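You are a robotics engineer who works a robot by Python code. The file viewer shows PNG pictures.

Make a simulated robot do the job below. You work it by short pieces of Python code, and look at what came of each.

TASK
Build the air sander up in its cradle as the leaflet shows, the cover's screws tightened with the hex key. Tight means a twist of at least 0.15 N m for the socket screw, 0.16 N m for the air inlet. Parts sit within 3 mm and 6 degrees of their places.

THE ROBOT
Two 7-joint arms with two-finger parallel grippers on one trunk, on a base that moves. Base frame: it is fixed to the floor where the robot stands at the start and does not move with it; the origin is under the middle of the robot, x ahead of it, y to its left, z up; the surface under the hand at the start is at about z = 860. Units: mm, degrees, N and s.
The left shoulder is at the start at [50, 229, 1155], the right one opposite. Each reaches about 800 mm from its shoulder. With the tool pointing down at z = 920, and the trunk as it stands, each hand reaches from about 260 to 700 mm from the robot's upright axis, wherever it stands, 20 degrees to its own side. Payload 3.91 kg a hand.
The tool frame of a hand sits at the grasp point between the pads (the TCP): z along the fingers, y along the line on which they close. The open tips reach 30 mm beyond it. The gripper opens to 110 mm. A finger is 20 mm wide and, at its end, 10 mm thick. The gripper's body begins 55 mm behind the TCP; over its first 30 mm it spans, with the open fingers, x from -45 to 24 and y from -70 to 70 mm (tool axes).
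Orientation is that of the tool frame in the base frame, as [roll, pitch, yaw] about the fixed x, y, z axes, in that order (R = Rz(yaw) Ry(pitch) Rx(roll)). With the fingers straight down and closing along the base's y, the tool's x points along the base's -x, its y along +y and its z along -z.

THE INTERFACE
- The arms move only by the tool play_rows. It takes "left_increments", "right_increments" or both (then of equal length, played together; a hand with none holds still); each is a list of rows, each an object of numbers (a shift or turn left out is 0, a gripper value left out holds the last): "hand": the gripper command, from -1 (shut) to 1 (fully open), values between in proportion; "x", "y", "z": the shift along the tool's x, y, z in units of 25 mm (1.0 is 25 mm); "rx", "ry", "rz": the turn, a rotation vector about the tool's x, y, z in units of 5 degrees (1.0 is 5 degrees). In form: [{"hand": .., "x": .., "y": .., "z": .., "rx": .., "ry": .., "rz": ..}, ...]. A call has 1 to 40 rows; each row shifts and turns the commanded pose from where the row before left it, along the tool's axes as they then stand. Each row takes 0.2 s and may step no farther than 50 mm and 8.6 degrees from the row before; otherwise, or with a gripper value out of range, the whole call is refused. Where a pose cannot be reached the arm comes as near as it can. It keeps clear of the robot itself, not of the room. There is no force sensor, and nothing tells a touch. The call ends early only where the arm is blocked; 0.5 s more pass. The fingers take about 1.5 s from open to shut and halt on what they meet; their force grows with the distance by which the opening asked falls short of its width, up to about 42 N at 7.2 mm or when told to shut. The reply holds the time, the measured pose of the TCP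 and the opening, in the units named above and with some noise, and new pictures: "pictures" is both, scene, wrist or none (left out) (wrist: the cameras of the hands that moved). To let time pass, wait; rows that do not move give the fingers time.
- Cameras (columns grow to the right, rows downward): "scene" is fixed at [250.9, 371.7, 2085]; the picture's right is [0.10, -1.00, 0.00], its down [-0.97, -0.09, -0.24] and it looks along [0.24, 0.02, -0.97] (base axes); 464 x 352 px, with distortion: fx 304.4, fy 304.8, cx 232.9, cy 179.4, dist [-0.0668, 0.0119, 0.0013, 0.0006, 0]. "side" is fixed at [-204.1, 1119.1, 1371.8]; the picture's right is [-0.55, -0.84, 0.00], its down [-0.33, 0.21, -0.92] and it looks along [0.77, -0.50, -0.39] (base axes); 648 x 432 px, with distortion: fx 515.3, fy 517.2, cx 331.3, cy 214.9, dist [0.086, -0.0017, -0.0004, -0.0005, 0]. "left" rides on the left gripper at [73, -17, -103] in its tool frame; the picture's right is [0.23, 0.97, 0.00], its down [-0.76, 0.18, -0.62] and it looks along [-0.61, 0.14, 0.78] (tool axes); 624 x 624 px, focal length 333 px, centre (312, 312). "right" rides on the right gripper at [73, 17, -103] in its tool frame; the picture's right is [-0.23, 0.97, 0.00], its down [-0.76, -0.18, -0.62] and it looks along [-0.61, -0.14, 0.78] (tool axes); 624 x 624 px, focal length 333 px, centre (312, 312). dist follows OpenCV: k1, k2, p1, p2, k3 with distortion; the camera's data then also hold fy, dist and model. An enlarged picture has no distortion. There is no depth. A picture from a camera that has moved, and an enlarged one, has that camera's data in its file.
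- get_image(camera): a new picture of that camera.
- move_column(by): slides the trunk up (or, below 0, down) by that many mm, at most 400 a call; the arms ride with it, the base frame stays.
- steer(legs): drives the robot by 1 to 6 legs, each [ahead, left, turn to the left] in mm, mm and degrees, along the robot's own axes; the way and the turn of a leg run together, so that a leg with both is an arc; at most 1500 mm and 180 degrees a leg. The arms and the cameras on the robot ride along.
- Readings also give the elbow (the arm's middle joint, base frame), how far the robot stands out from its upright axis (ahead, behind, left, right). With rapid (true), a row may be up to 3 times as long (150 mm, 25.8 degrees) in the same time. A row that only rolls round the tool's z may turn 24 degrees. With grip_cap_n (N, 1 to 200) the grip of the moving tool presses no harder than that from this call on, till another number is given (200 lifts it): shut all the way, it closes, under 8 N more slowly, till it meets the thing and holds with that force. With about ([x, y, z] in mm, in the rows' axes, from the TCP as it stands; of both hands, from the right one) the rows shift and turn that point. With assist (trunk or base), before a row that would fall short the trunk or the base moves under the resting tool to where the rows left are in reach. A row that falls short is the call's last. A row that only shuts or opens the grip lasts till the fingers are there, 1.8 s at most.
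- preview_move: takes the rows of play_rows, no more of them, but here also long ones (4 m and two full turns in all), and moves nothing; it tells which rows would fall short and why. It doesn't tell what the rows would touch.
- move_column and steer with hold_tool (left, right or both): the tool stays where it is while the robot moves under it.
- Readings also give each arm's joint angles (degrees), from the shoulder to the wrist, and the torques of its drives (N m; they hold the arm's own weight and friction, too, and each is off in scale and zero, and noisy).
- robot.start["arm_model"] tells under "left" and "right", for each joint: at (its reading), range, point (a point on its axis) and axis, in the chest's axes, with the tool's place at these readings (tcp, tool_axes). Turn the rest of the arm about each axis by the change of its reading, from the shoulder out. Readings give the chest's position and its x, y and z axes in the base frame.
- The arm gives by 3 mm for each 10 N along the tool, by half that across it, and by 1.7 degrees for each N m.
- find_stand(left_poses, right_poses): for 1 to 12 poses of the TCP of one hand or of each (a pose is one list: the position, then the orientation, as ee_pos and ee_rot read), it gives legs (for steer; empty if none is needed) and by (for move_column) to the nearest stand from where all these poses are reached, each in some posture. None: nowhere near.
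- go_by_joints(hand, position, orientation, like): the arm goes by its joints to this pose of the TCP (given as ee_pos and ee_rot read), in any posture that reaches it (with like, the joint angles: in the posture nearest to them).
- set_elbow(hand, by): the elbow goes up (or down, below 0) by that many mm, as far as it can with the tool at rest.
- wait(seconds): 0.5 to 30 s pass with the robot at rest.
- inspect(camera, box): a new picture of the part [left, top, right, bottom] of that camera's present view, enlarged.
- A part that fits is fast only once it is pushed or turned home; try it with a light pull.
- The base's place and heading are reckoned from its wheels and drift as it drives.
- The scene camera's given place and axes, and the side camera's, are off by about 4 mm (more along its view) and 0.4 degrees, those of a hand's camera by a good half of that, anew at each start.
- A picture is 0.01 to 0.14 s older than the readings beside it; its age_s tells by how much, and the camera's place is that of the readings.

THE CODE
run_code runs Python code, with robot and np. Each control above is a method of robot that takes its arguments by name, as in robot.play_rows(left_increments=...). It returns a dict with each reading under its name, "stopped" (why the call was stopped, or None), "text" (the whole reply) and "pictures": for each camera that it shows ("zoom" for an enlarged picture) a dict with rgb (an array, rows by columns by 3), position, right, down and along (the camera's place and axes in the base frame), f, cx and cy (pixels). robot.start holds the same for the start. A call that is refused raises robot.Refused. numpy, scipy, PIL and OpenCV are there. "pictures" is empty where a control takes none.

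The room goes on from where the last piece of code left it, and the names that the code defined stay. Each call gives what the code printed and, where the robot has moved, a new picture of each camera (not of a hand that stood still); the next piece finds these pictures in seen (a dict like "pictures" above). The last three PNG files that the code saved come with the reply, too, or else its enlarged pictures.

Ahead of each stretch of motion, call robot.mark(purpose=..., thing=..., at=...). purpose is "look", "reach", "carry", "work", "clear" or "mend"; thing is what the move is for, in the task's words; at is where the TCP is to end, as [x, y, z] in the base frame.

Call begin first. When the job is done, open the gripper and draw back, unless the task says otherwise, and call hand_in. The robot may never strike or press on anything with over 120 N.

Request:
begin()

```text
The code runs in /workdir/runs/start0.
time: 0.0
left_ee_pos: [273.0, 313.1, 1152.8]
left_ee_rot: [180.0, -0.1, -180.0]
left_width: 110.2
left_joint angles: [8.0, 114.6, 22.8, 128.0, -51.4, 97.0, -136.2]
left_joint torques: [4.09, 7.76, 4.37, -3.72, 0.08, 0.03, -0.06]
left_elbow: [49.2, 508.1, 1293.1]
right_ee_pos: [416.8, 20.4, 1129.0]
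right_ee_rot: [-179.9, 0.1, 180.0]
right_width: 110.1
right_joint angles: [99.7, 8.2, -71.6, 86.3, -81.1, 110.1, -98.7]
right_joint torques: [12.44, -0.16, 6.54, -1.16, -0.1, -0.01, 0.03]
right_elbow: [355.3, -255.9, 1211.7]
trunk travel left (down, up): [-375.0, 128.0]
robot x, y, heading: [0.9, 2.8, 0.2]
stands out: [461.0, 295.0, 581.0, 317.0]
chest position: [1.0, 0.2, 1154.8]
chest axes: [[1.0, 0.0, 0.0], [0.0, 1.0, 0.0], [0.0, 0.0, 1.0]]
at 0 s; pictures: scene, right, left, side
```

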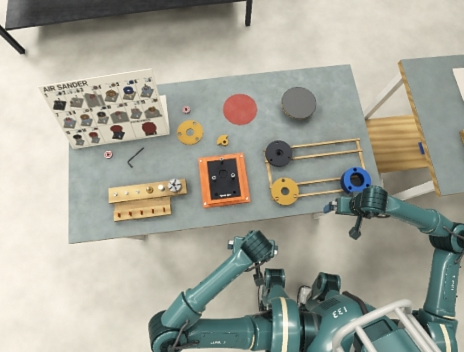

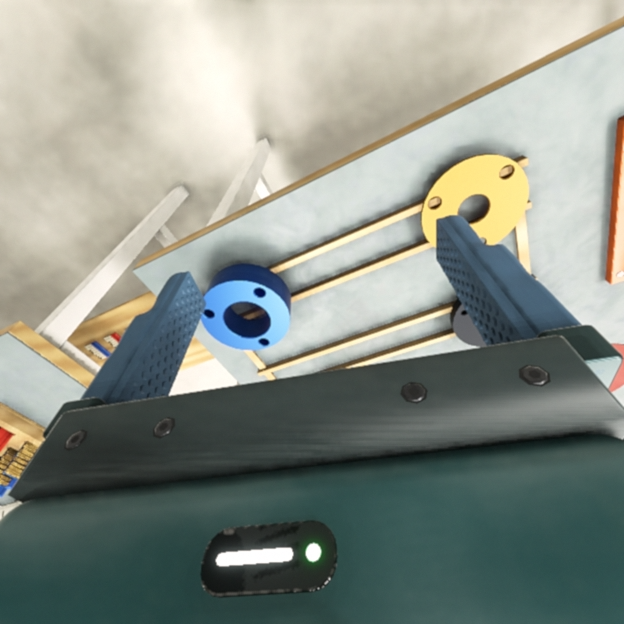

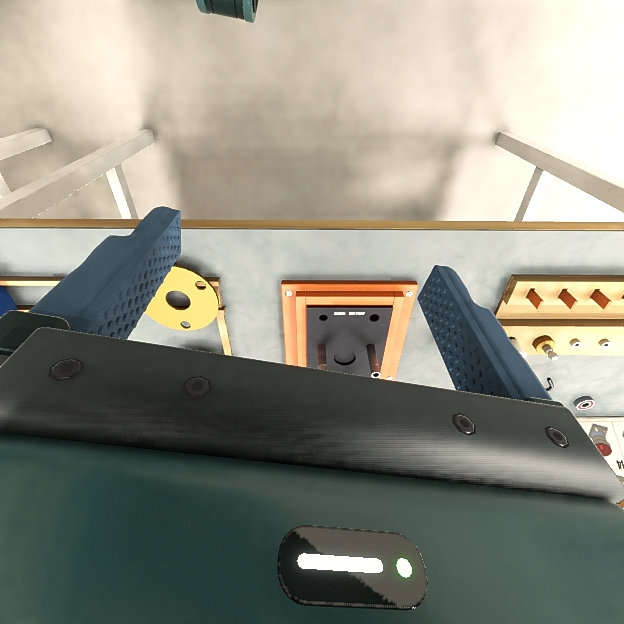

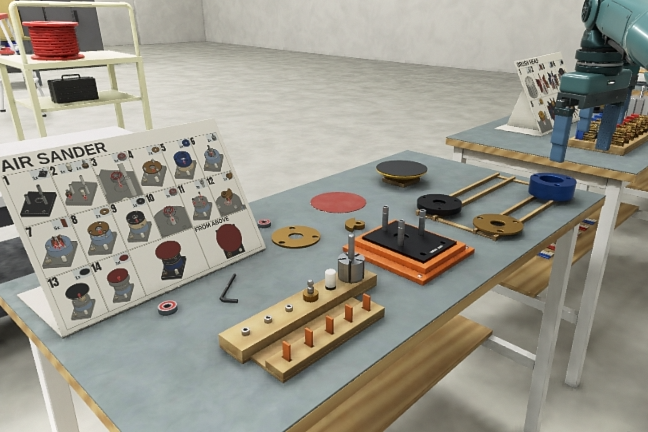

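```python
from PIL import Image
import cv2, json
def save(p,name,scale=1):
    im=Image.fromarray(p['rgb'])
    if scale!=1: im=im.resize((int(im.width*scale),int(im.height*scale)),Image.LANCZOS)
    im.save(name)
print({k:v for k,v in robot.start.items() if k not in('pictures','text')})
for n,b in (('a',[0,135,130,245]),('b',[105,115,245,235]),('c',[25,215,180,335])):
    r=robot.inspect(camera='side',box=b)
    p=r['pictures']['zoom']; print(p['rgb'].shape, {k:v for k,v in p.items() if k!='rgb'})
    save(p,n+'.png')
```

```text
{'stopped': None, 'time': 0.0, 'left_ee_pos': [273.0, 313.1, 1152.8], 'left_ee_rot': [180.0, -0.1, -180.0], 'left_width': 110.2, 'left_joint angles': [8.0, 114.6, 22.8, 128.0, -51.4, 97.0, -136.2], 'left_joint torques': [4.09, 7.76, 4.37, -3.72, 0.08, 0.03, -0.06], 'left_elbow': [49.2, 508.1, 1293.1], 'right_ee_pos': [416.8, 20.4, 1129.0], 'right_ee_rot': [-179.9, 0.1, 180.0], 'right_width': 110.1, 'right_joint angles': [99.7, 8.2, -71.6, 86.3, -81.1, 110.1, -98.7], 'right_joint torques': [12.44, -0.16, 6.54, -1.16, -0.1, -0.01, 0.03], 'right_elbow': [355.3, -255.9, 1211.7], 'trunk travel left (down, up)': [-375.0, 128.0], 'robot x, y, heading': [0.9, 2.8, 0.2], 'stands out': [461.0, 295.0, 581.0, 317.0], 'chest position': [1.0, 0.2, 1154.8], 'chest axes': [[1.0, 0.0, 0.0], [0.0, 1.0, 0.0], [0.0, 0.0, 1.0]], 'arm_model': {'left': {'at': [8.02, 114.6, 22.82, 128.02, -51.42, 97.02, -136.18], 'range': [[-66.0, 170.0], [-23.0, 147.0], [-147.0, 147.0], [2.0, 144.0], [-164.0, 164.0], [-115.0, 115.0], [-172.0, 172.0]], 'point': [[50.0, 164.6, 0.0], [50.0, 229.0, 0.0], [44.6, 313.6, 38.3], [49.3, 507.6, 137.4], [127.7, 454.0, 161.5], [273.8, 313.8, 186.5], [273.8, 313.8, 131.5]], 'axis': [[0.0, -1.0, 0.0], [0.9902, 0.0, 0.1395], [0.0581, -0.9092, -0.4123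], [0.5009, 0.3838, -0.7758], [-0.7161, 0.6872, -0.1224], [0.6924, 0.7215, 0.0001], [-0.0002, 0.0001, 1.0]], 'slides': [False, False, False, False, False, False, False], 'tcp': [273.9, 313.8, -3.5], 'tool_axes': [[-1.0, 0.0, -0.0002], [0.0, 1.0, -0.0001], [0.0002, -0.0001, -1.0]]}, 'right': {'at': [99.74, 8.17, -71.61, 86.31, -81.09, 110.11, -98.7], 'range': [[-66.0, 170.0], [-23.0, 147.0], [-147.0, 147.0], [2.0, 144.0], [-164.0, 164.0], [-115.0, 115.0], [-172.0, 172.0]], 'point': [[50.0, -164.6, 0.0], [50.0, -229.0, 0.0], [140.7, -242.2, 15.6], [354.0, -254.3, 58.6], [387.0, -169.2, 94.5], [416.1, 20.1, 164.6], [416.1, 20.1, 109.6]], 'axis': [[0.0, -1.0, 0.0], [0.1691, 0.0, -0.9856], [0.9756, -0.1422, 0.1674], [-0.2047, -0.3123, 0.9277], [0.1422, 0.9282, 0.3439], [-0.9885, 0.1515, -0.0001], [0.0001, 0.0, -1.0]], 'slides': [False, False, False, False, False, False, False], 'tcp': [416.1, 20.1, -25.4], 'tool_axes': [[-1.0, 0.0002, -0.0001], [0.0002, 1.0, 0.0], [0.0001, 0.0, -1.0]]}}}
(436, 648, 3) {'position': array([-204.1, 1119.1, 1371.8]), 'right': array([-0.5468, -0.8372,  0.    ]), 'down': array([-0.3279,  0.2142, -0.9201]), 'along': array([ 0.7704, -0.5032, -0.3916]), 'f': 2080.3, 'cx': 1296.9, 'cy': 316.4, 'age_s': 0.039}
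(436, 648, 3) {'position': array([-204.1, 1119.1, 1371.8]), 'right': array([-0.5468, -0.8372,  0.    ]), 'down': array([-0.3279,  0.2142, -0.9201]), 'along': array([ 0.7704, -0.5032, -0.3916]), 'f': 1891.1, 'cx': 889.8, 'cy': 363.0, 'age_s': 0.039}
(436, 648, 3) {'position': array([-204.1, 1119.1, 1371.8]), 'right': array([-0.5468, -0.8372,  0.    ]), 'down': array([-0.3279,  0.2142, -0.9201]), 'along': array([ 0.7704, -0.5032, -0.3916]), 'f': 1902.5, 'cx': 1149.2, 'cy': -0.4, 'age_s': 0.039}
at 0 s; pictures: a.png, b.png, c.png
```

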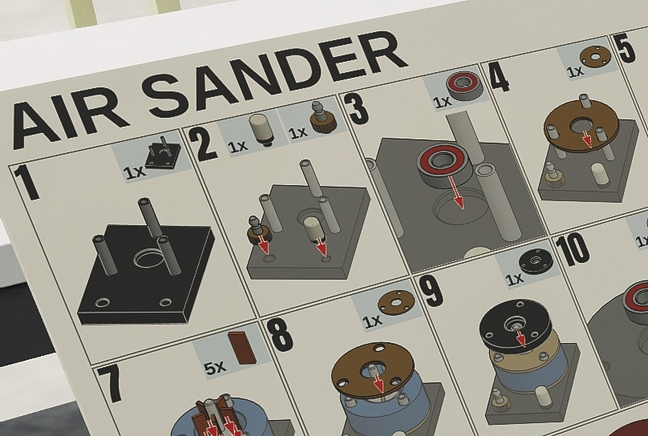

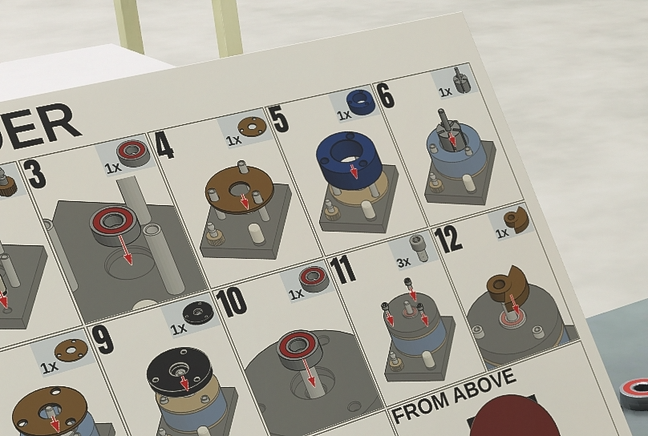

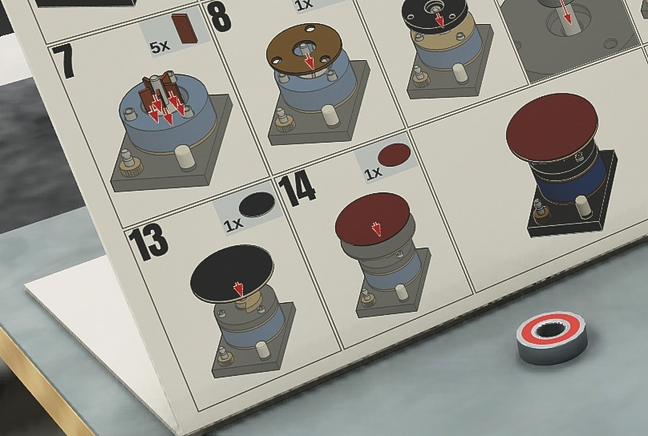

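```python
def zoom(cam,b,name=None,scale=1):
    r=robot.inspect(camera=cam,box=b)
    p=r['pictures']['zoom']
    if name: save(p,name,scale)
    return p
zoom('side',[0,150,110,225],'a.png',1.6)
zoom('side',[85,135,195,210],'b.png',1.6)
zoom('side',[150,135,260,210],'c.png',1.6)
```

```text
at 0 s; pictures: a.png, b.png, c.png
```

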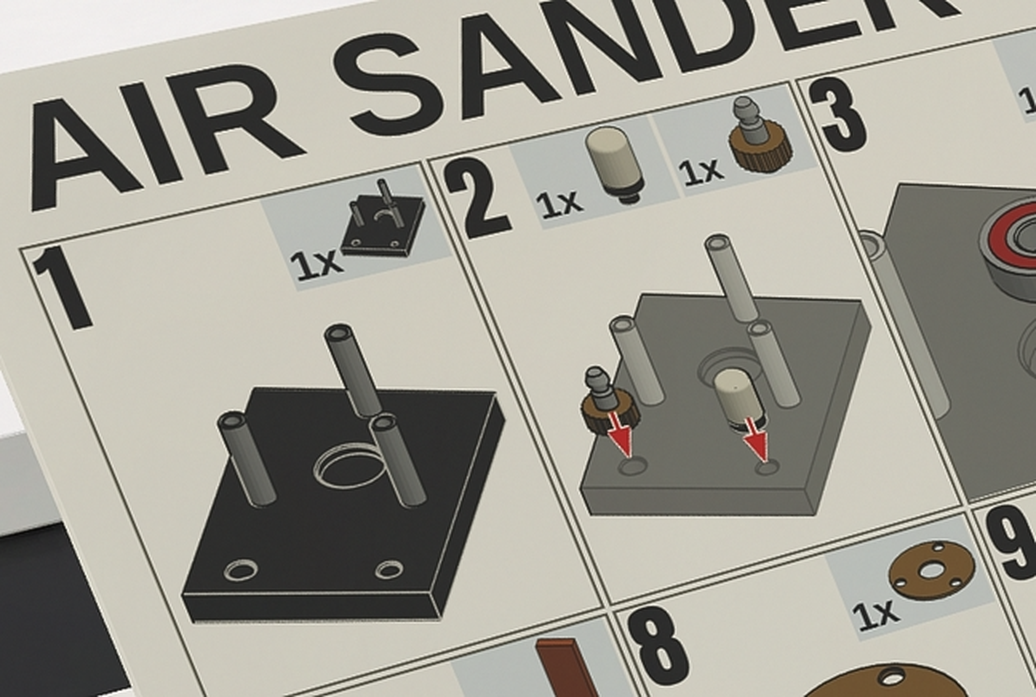

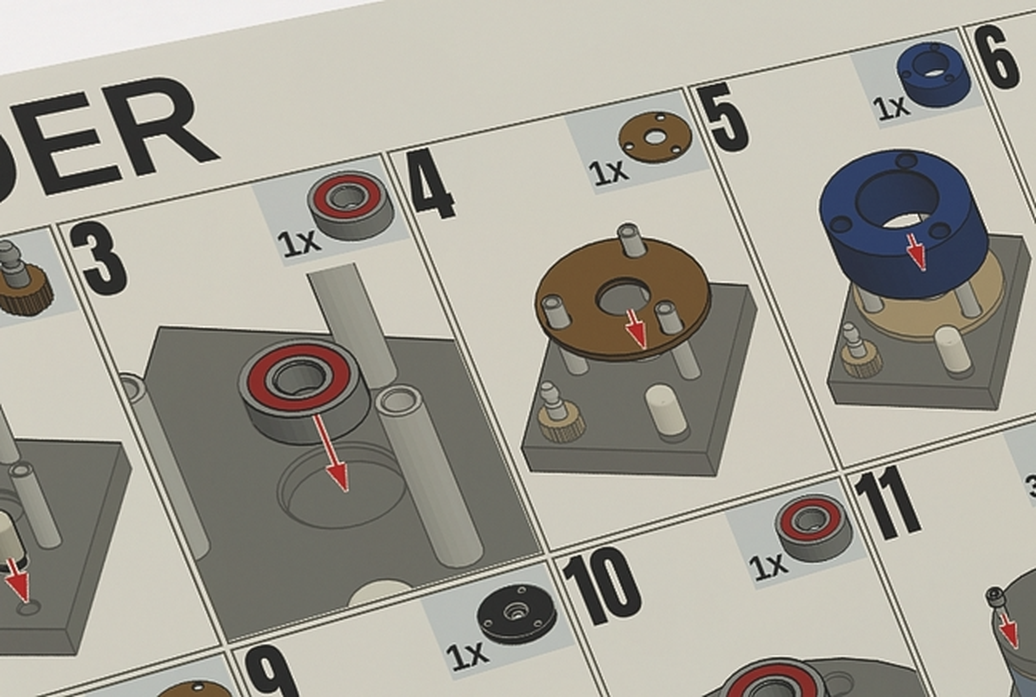

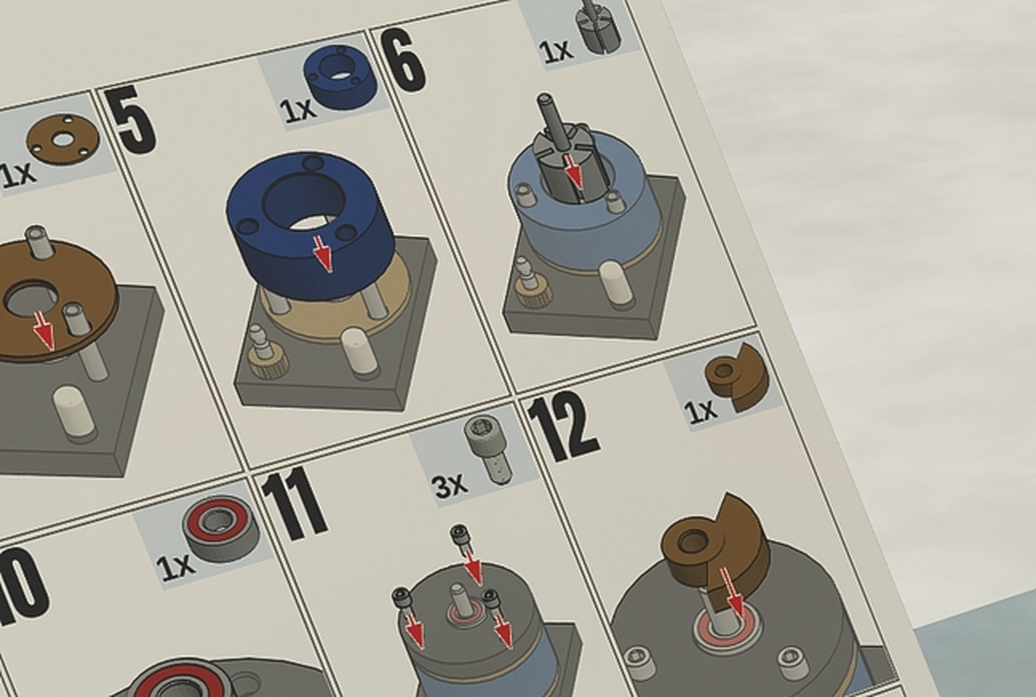

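```python
zoom('side',[20,200,130,275],'a.png',1.6)
zoom('side',[140,180,250,255],'b.png',1.6)
zoom('side',[145,205,270,290],'c.png',1.6)
```

```text
at 0 s; pictures: a.png, b.png, c.png
```

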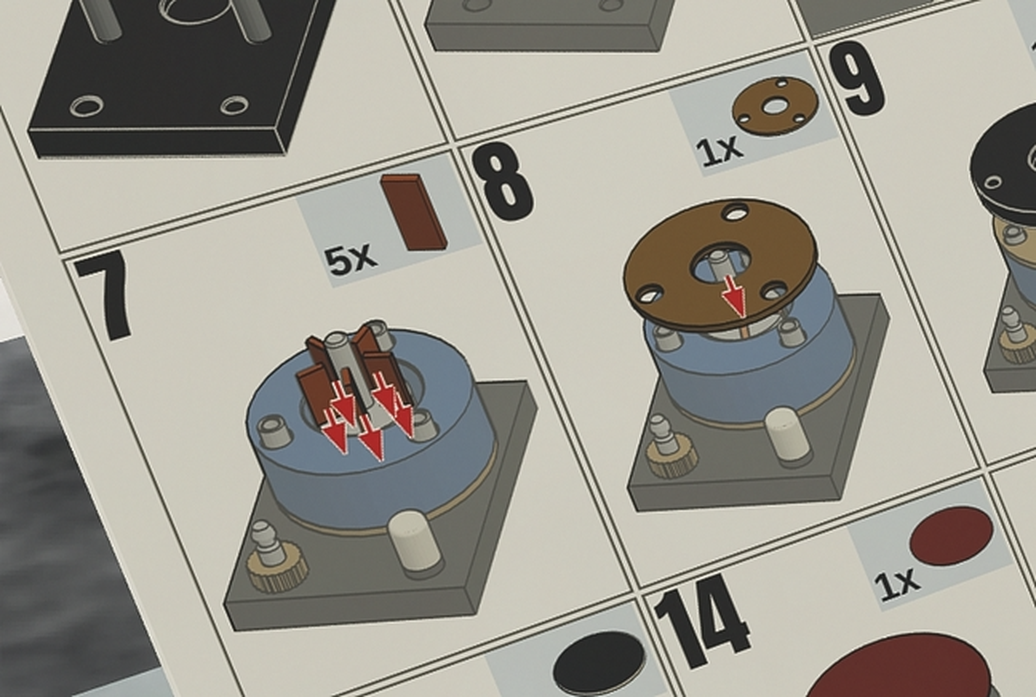

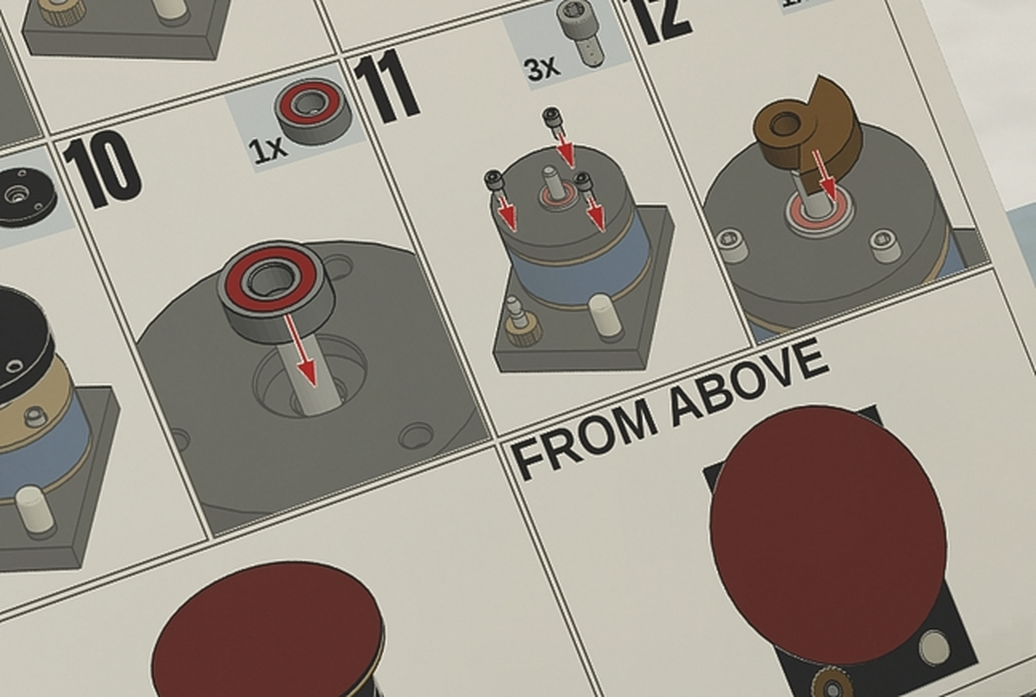

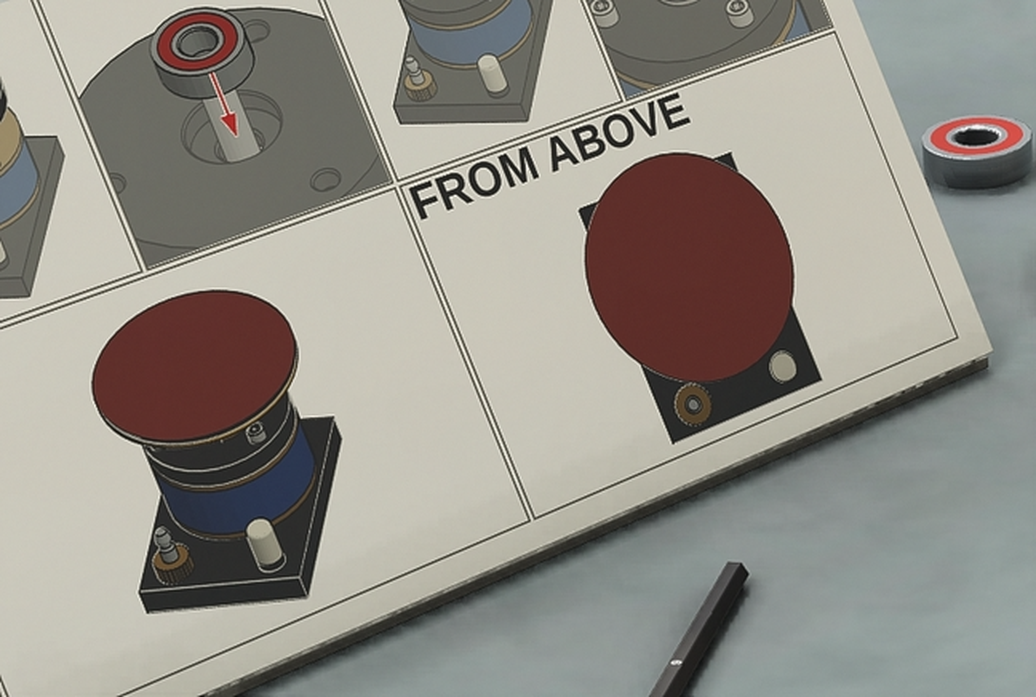

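```python
zoom('side',[210,270,330,385],'a.png',1.6)
zoom('side',[290,220,400,330],'b.png',1.6)
zoom('side',[340,190,480,290],'c.png',1.6)
```

```text
at 0 s; pictures: a.png, b.png, c.png
```

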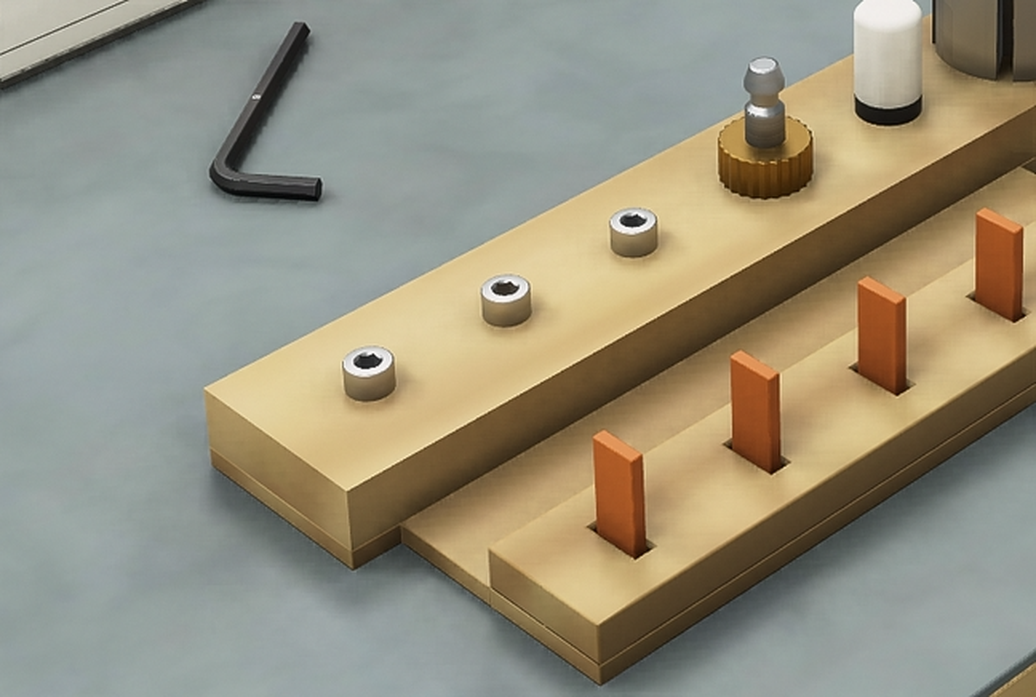

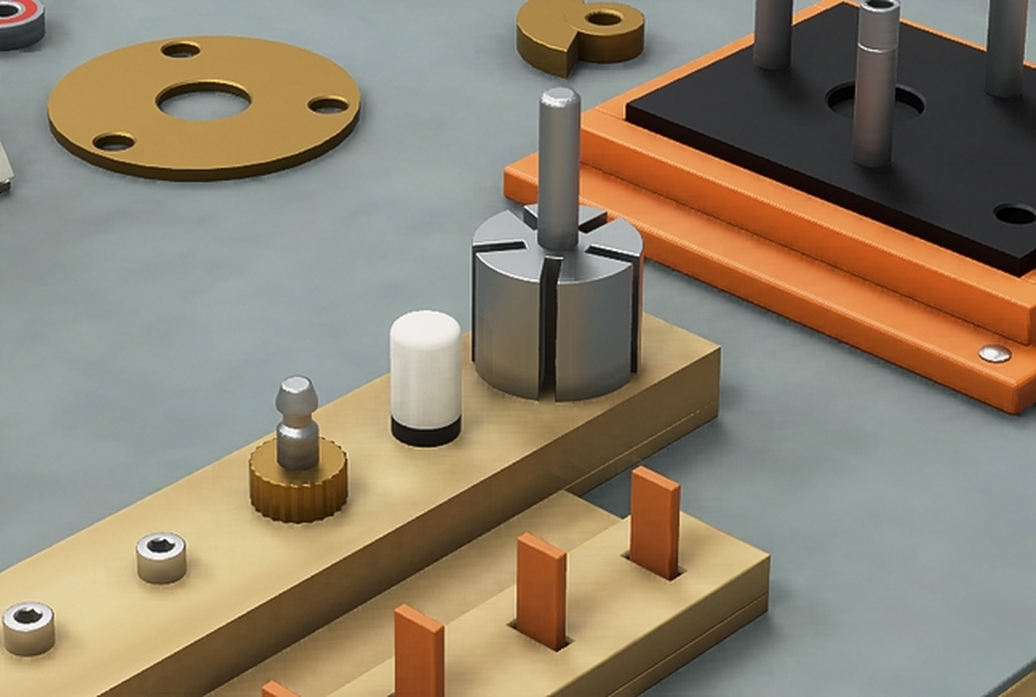

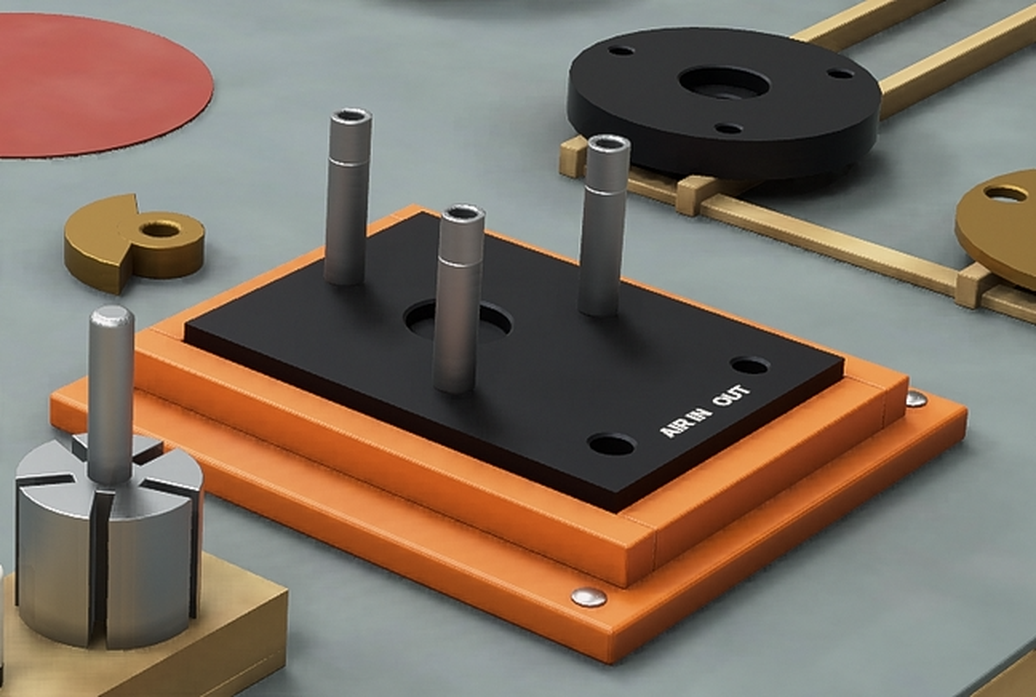

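```python
zoom('side',[400,160,590,260],'a.png',1.6)
zoom('side',[290,145,440,245],'b.png',1.6)
zoom('side',[140,200,330,330],'c.png',1.6)
```

```text
at 0 s; pictures: a.png, b.png, c.png
```

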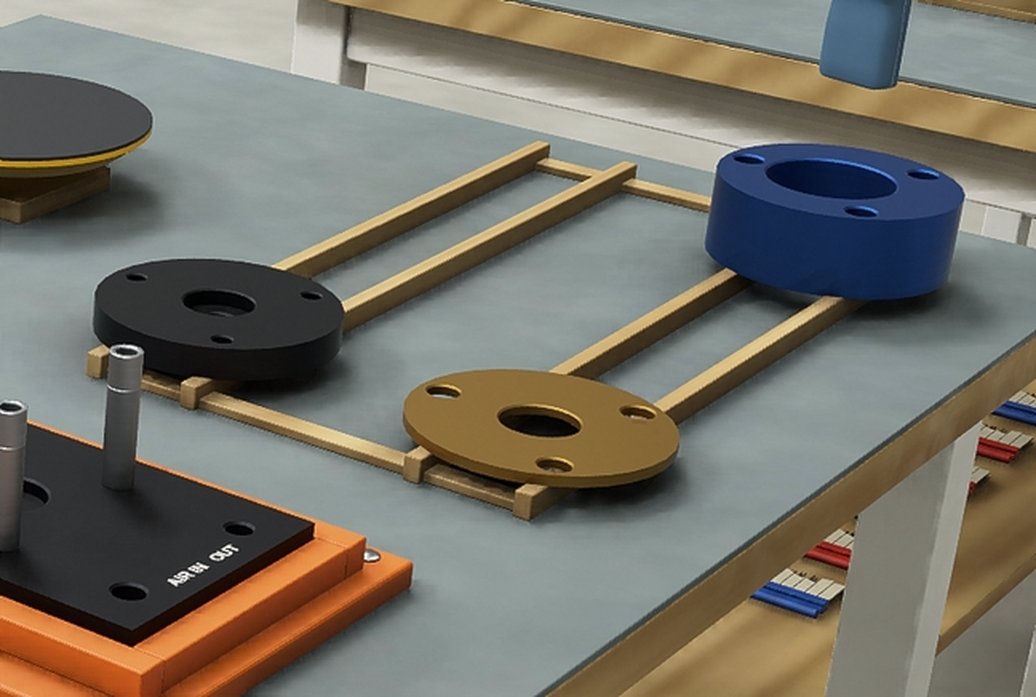

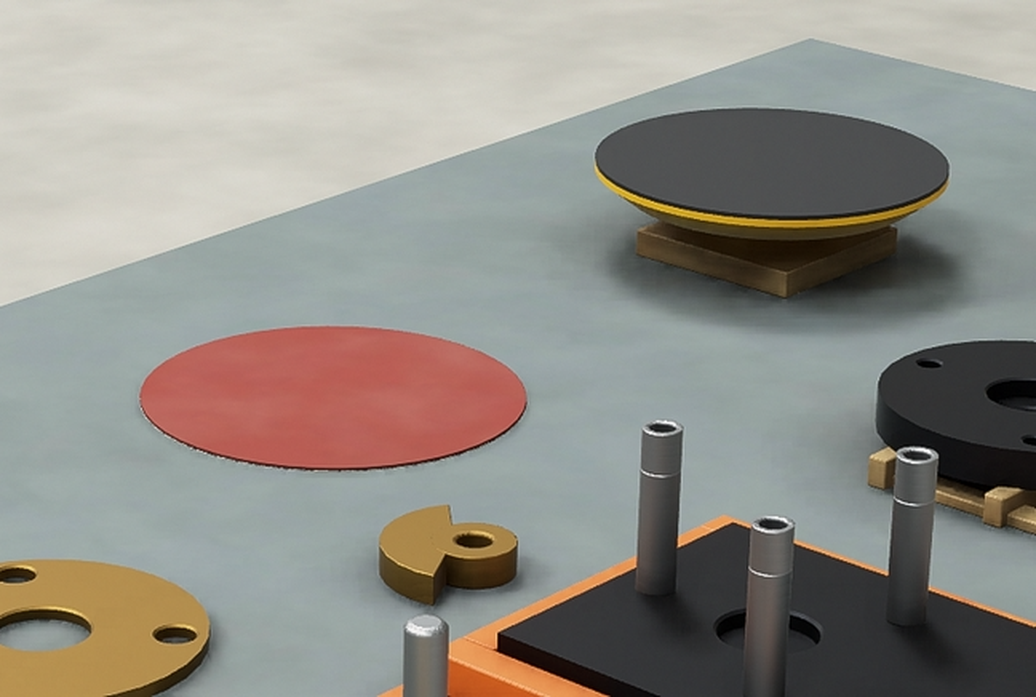

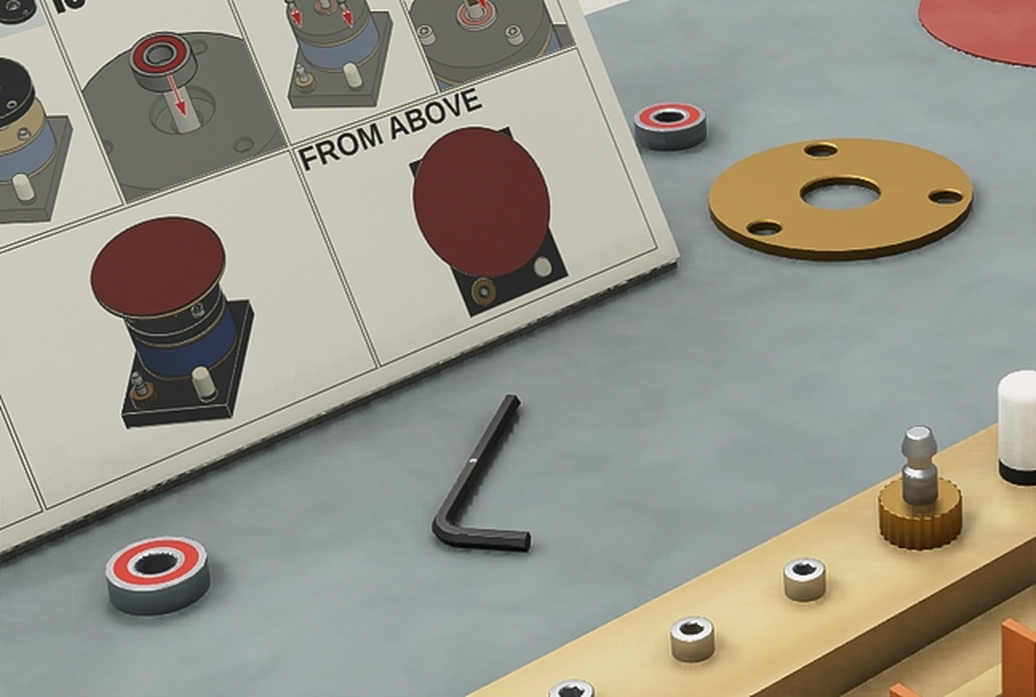

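```python
zoom('scene',[95,135,200,230],'a.png',2)
zoom('scene',[165,85,330,215],'b.png',2)
zoom('scene',[255,125,385,215],'c.png',2)
```

```text
at 0 s; pictures: a.png, b.png, c.png
```

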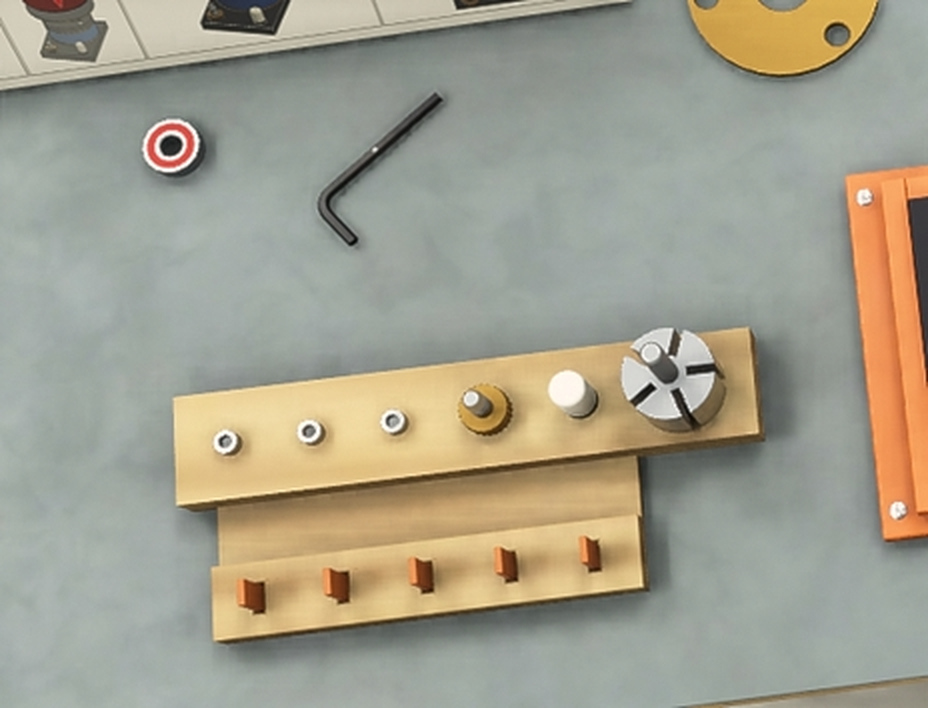

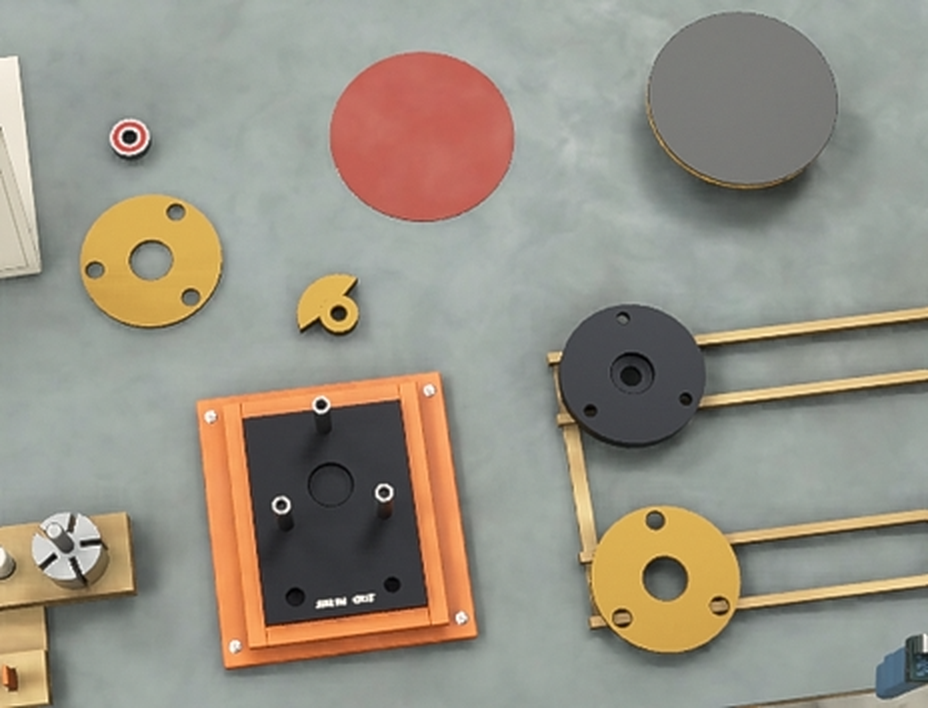

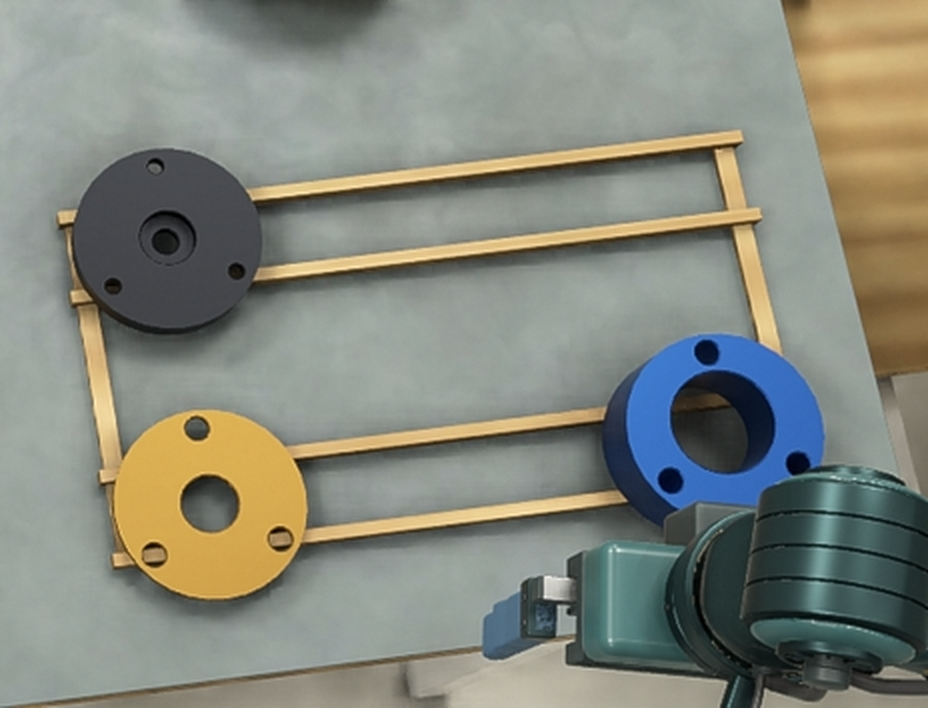

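```python
from scipy.spatial.transform import Rotation as Rot
from scipy.optimize import least_squares
np.set_printoptions(precision=2,suppress=True,linewidth=150)
def ray(p,u,v):
    d=np.array(p['along'])+np.array(p['right'])*(u-p['cx'])/p['f']+np.array(p['down'])*(v-p['cy'])/p['f']
    return np.array(p['position'],float),d/np.linalg.norm(d)
def onz(p,u,v,z):
    o,d=ray(p,u,v); return o+d*(z-o[2])/d[2]
def proj(p,X):
    X=np.asarray(X,float)-np.array(p['position'])
    w=X@np.array(p['along'])
    return np.stack([p['cx']+p['f']*(X@np.array(p['right']))/w,p['cy']+p['f']*(X@np.array(p['down']))/w],-1)
def tri(rays):
    A=np.zeros((3,3));b=np.zeros(3)
    for o,d in rays:
        M=np.eye(3)-np.outer(d,d);A+=M;b+=M@o
    X=np.linalg.solve(A,b)
    return X,[np.linalg.norm(np.cross(X-o,d)) for o,d in rays]
sA=zoom('scene',[95,135,200,230]); sB=zoom('scene',[165,85,330,215]); sC=zoom('scene',[255,125,385,215])
dA=zoom('side',[210,270,330,385]); dB=zoom('side',[290,220,400,330]); dC=zoom('side',[340,190,480,290]); dD=zoom('side',[400,160,590,260]); dE=zoom('side',[290,145,440,245]); dF=zoom('side',[140,200,330,330])
def T(n,s,a,d,b):
    X,e=tri([ray(s,a[0]/2,a[1]/2),ray(d,b[0]/1.6,b[1]/1.6)]); print(n,X,np.round(e,1)); return X
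T('post far',sB,(321,405),dC,(350,115))
T('post L',sB,(281,505),dC,(462,212))
T('post R',sB,(384,492),dC,(609,143))
T('pocket',sB,(331,484),dC,(459,320))
T('in',sB,(295,596),dC,(611,443))
T('out',sB,(392,584),dC,(749,365))
T('cover',sB,(632,372),dC,(724,80))
T('cw hole',sB,(338,313),dC,(160,229))
T('brass2',sB,(665,578),dD,(540,420))
T('blue',sC,(722,421),dD,(831,178))
T('brass1',sB,(151,260),dF,(840,192))
T('brg1',sB,(129,137),dF,(670,116))
T('brg2',sA,(171,146),dF,(156,563))
T('disc',sB,(422,136),dE,(333,395))
T('pad',sB,(742,98),dE,(772,162))
T('s1',sA,(226,441),dA,(369,360))
T('s2',sA,(310,431),dA,(505,287))
T('s3',sA,(393,421),dA,(633,219))
T('inlet',sA,(471,398),dA,(764,63))
T('sil',sA,(567,387),dB,(426,325))
T('rotor',sA,(652,353),dB,(559,96))
T('v1',sA,(243,591),dA,(618,444))
T('v5',sA,(585,548),dB,(655,476))
T('key tip',sA,(439,96),dA,(303,27))
T('key tip2',sA,(355,243),dA,(319,188))
for n,a,b,z in (('brass1',(80,260),(223,260),863),('disc',(330,136),(514,136),861),('pad',(648,98),(837,98),900),('cover',(560,372),(706,372),885)):
    print(n,np.linalg.norm(onz(sB,a[0]/2,a[1]/2,z)-onz(sB,b[0]/2,b[1]/2,z)))
```

```text
post far [609.57 449.89 947.46] [3.6 3.6]
post L [532.04 470.38 947.73] [3.8 3.8]
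post R [548.56 397.99 947.41] [4. 4.]
pocket [565.65 439.57 891.51] [4.1 4.1]
in [477.55 457.19 891.67] [4.2 4.2]
out [493.53 386.73 891.26] [4.2 4.2]
cover [677.58 218.83 886.78] [4.3 4.3]
cw hole [709.8  449.37 871.51] [4.4 4.4]
brass2 [520.6  183.39 876.66] [4.2 4.2]
blue [588.29 -98.67 911.42] [4.1 4.1]
brass1 [743.49 602.86 863.99] [4.1 4.1]
brg1 [845.21 632.96 869.43] [4.5 4.5]
brg2 [609.39 936.37 868.92] [4.1 4.1]
disc [873.67 397.82 860.09] [4.2 4.2]
pad [909.79 147.36 901.07] [4.1 4.1]
s1 [439.39 863.66 890.88] [4.1 4.1]
s2 [449.33 819.6  890.9 ] [3.8 3.8]
s3 [458.99 775.61 891.23] [3.8 3.8]
inlet [470.12 726.67 919.52] [4. 4.]
sil [481.39 677.49 916.88] [4.1 4.1]
rotor [493.2  623.59 969.25] [3.4 3.4]
v1 [358.65 834.55 903.36] [3.9 3.9]
v5 [398.38 658.4  903.85] [3.7 3.7]
key tip [655.27 790.82 863.39] [4.5 4.5]
key tip2 [564.17 824.58 862.31] [3.8 3.8]
brass1 114.1528032625908
disc 150.07263984425921
pad 150.16184421485062
cover 112.45258735669701
at 0 s; pictures: 026_zoom.png, 027_zoom.png, 028_zoom.png
```

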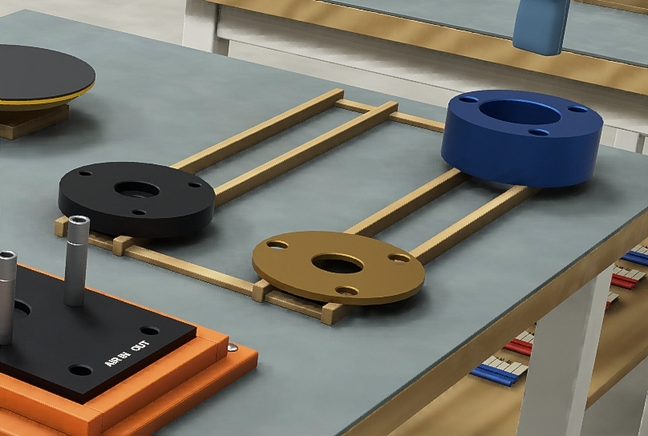

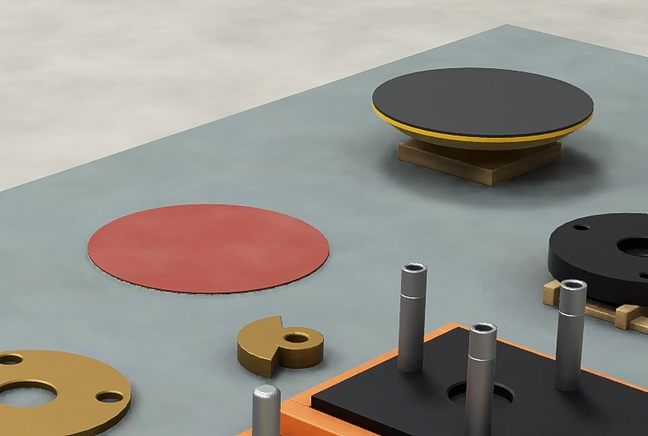

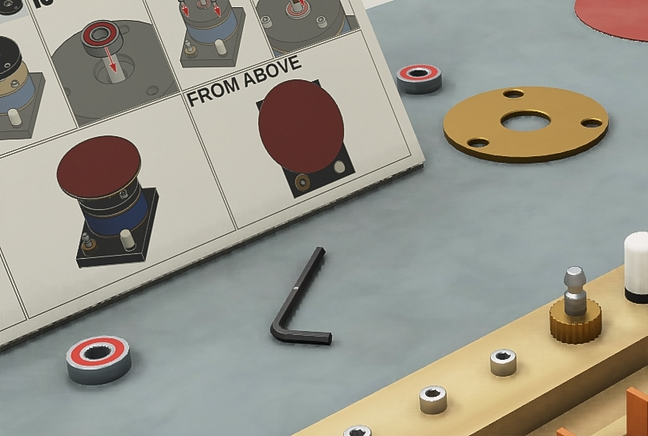

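```python
S0=robot.start['pictures']
print({k:v for k,v in S0['scene'].items() if k!='rgb'})
sD=zoom('scene',[200,200,420,352],'a.png',2)
dG=zoom('side',[330,130,648,432],'b.png',1.6)
sE=zoom('scene',[30,40,410,260],'c.png',2.5)
```

```text
{'position': array([ 250.9,  371.7, 2085. ]), 'right': array([ 0.1, -1. ,  0. ]), 'down': array([-0.97, -0.09, -0.24]), 'along': array([ 0.24,  0.02, -0.97]), 'f': 304.4, 'cx': 232.9, 'cy': 179.4, 'fy': 304.8, 'dist': array([-0.07,  0.01,  0.  ,  0.  ,  0.  ]), 'model': 'radial', 'age_s': 0.028}
at 0 s; pictures: a.png, b.png, c.png
```

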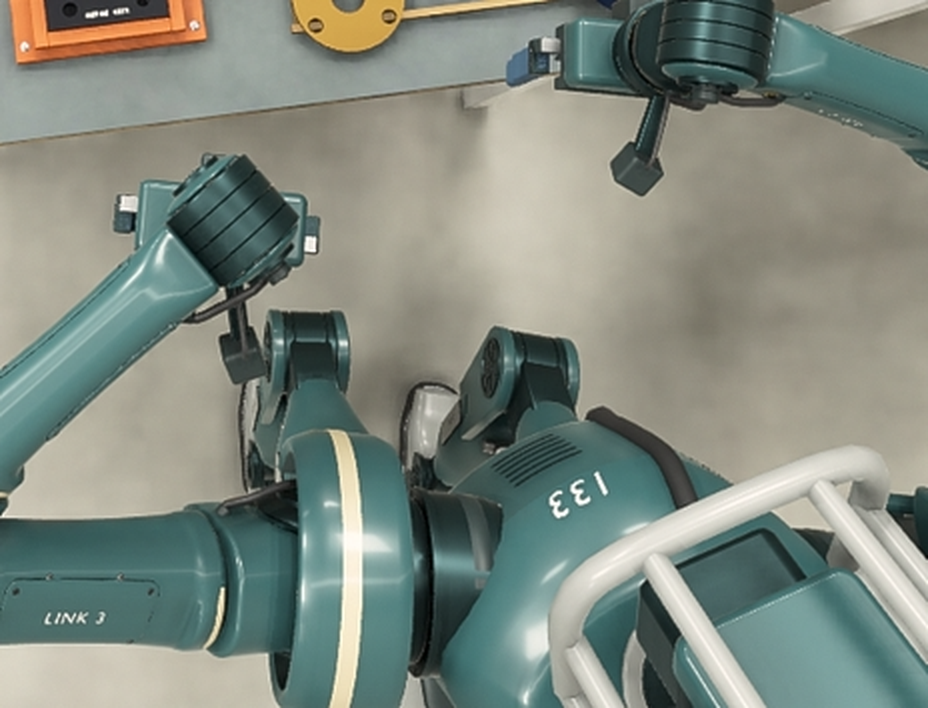

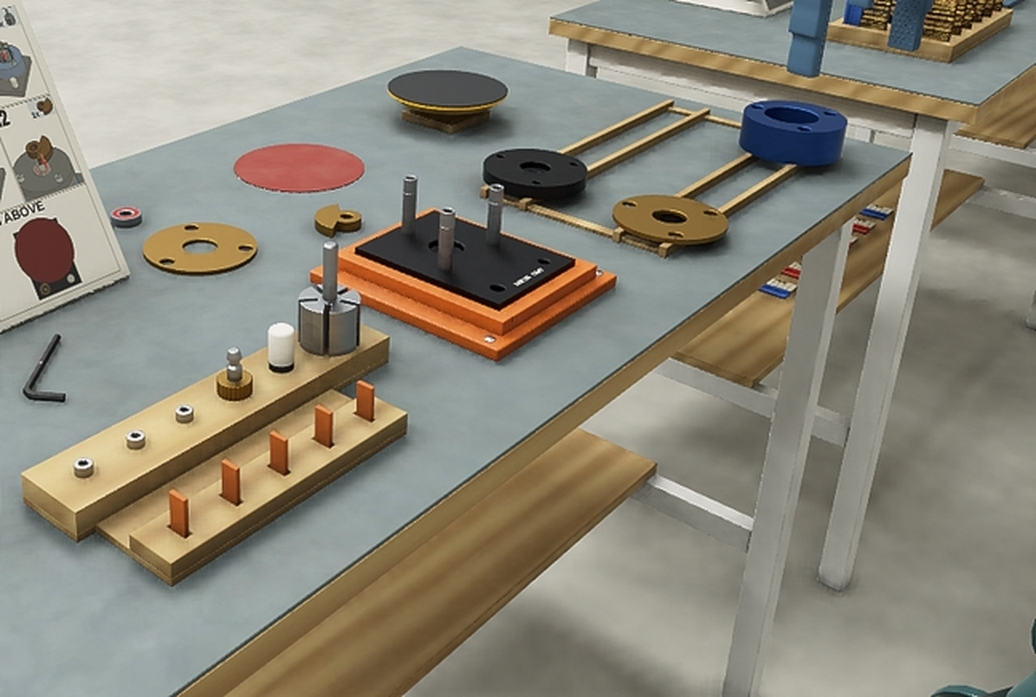

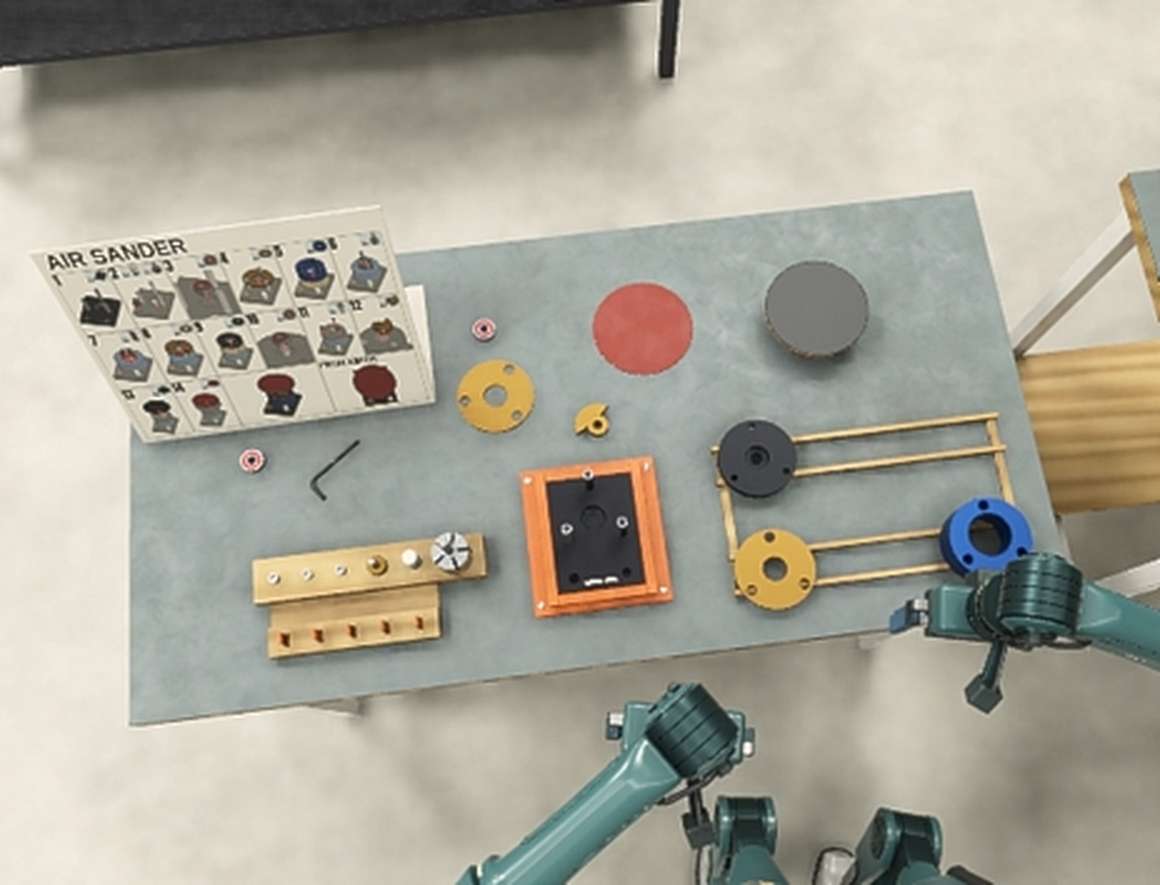

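```python
C0=np.array([565.65,439.57]); th=np.radians(12.7)
def uw(X):
    d=np.array(X[:2])-C0; return np.array([d@[np.cos(th),np.sin(th)],d@[-np.sin(th),np.cos(th)],X[2]])
for n,a in (('nearL',(131,724)),('near',(860,634)),('farR',(972,191)),('far',(400,255)),('leafR',(436,402)),('leafL',(146,442))):
    X=onz(sE,a[0]/2.5,a[1]/2.5,860);print(n,X,uw(X))
X,e=tri([ray(sE,381/2.5,206/2.5),ray(dF,0,0)]) 
X=onz(dG,912/1.6,153/1.6,860);print('nearR',X,uw(X))
X=onz(dG,177/1.6,697/1.6,860);print('near',X,uw(X))
# shelf corner: assume w about that of the legs
o,d=ray(dG,656/1.6,465/1.6)
for z in (200,250,300,350,400): X=o+d*(z-o[2])/d[2];print('shelf',X,uw(X))
for z in (300,400,500,600): print('knee',onz(sD,308/2,312/2,z),onz(sD,535/2,335/2,z))
for z in (900,1000,1100,1200): print('chest',onz(sD,600/2,408/2,z))
print('foot',onz(sD,430/2,383/2,30))
def xy(u,w): return C0+u*np.array([np.cos(th),np.sin(th)])+w*np.array([-np.sin(th),np.cos(th)])
print(robot.find_stand(right_poses=[[873,320,890,180,0,180]],left_poses=[[873,480,890,180,0,180]]))
```

```text
nearL [ 232.01 1032.71  860.  ] [-195.08  651.98  860.  ]
near [447.54  60.98 860.  ] [-198.45 -343.37  860.  ]
farR [1161.63  -91.81  860.  ] [ 464.58 -649.4   860.  ]
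far [964.68 782.78 860.  ] [464.72 247.09 860.  ]
leafR [730.46 692.36 860.  ] [216.35 210.37 860.  ]
leafL [ 628.37 1102.85  860.  ] [207.   633.26 860.  ]
nearR [ 508.85 -236.19  860.  ] [-203.98 -646.74  860.  ]
near [248.86 892.85 860.  ] [-209.38  511.84  860.  ]
shelf [ 838.01 -287.09  200.  ] [ 105.94 -768.76  200.  ]
shelf [ 793.54 -227.09  250.  ] [  75.76 -700.45  250.  ]
shelf [ 749.08 -167.09  300.  ] [  45.57 -632.14  300.  ]
shelf [ 704.61 -107.09  350.  ] [  15.38 -563.83  350.  ]
shelf [660.14 -47.09 400.  ] [ -14.81 -495.52  400.  ]
knee [200.34 127.33 300.  ] [ 199.95 -186.76  300.  ]
knee [203.18 141.02 400.  ] [ 202.81 -155.47  400.  ]
knee [206.01 154.71 500.  ] [ 205.66 -124.19  500.  ]
knee [208.84 168.4  600.  ] [208.52 -92.9  600.  ]
chest [159.4  -58.72 900.  ]
chest [ 167.12  -22.39 1000.  ]
chest [ 174.84   13.93 1100.  ]
chest [ 182.56   50.25 1200.  ]
foot [ 103.83 -107.77   30.  ]
{'stopped': None, 'text': 'legs: None\nby: None', 'legs': None, 'by': None, 'pictures': {}}
at 0 s; pictures: scene, side
```

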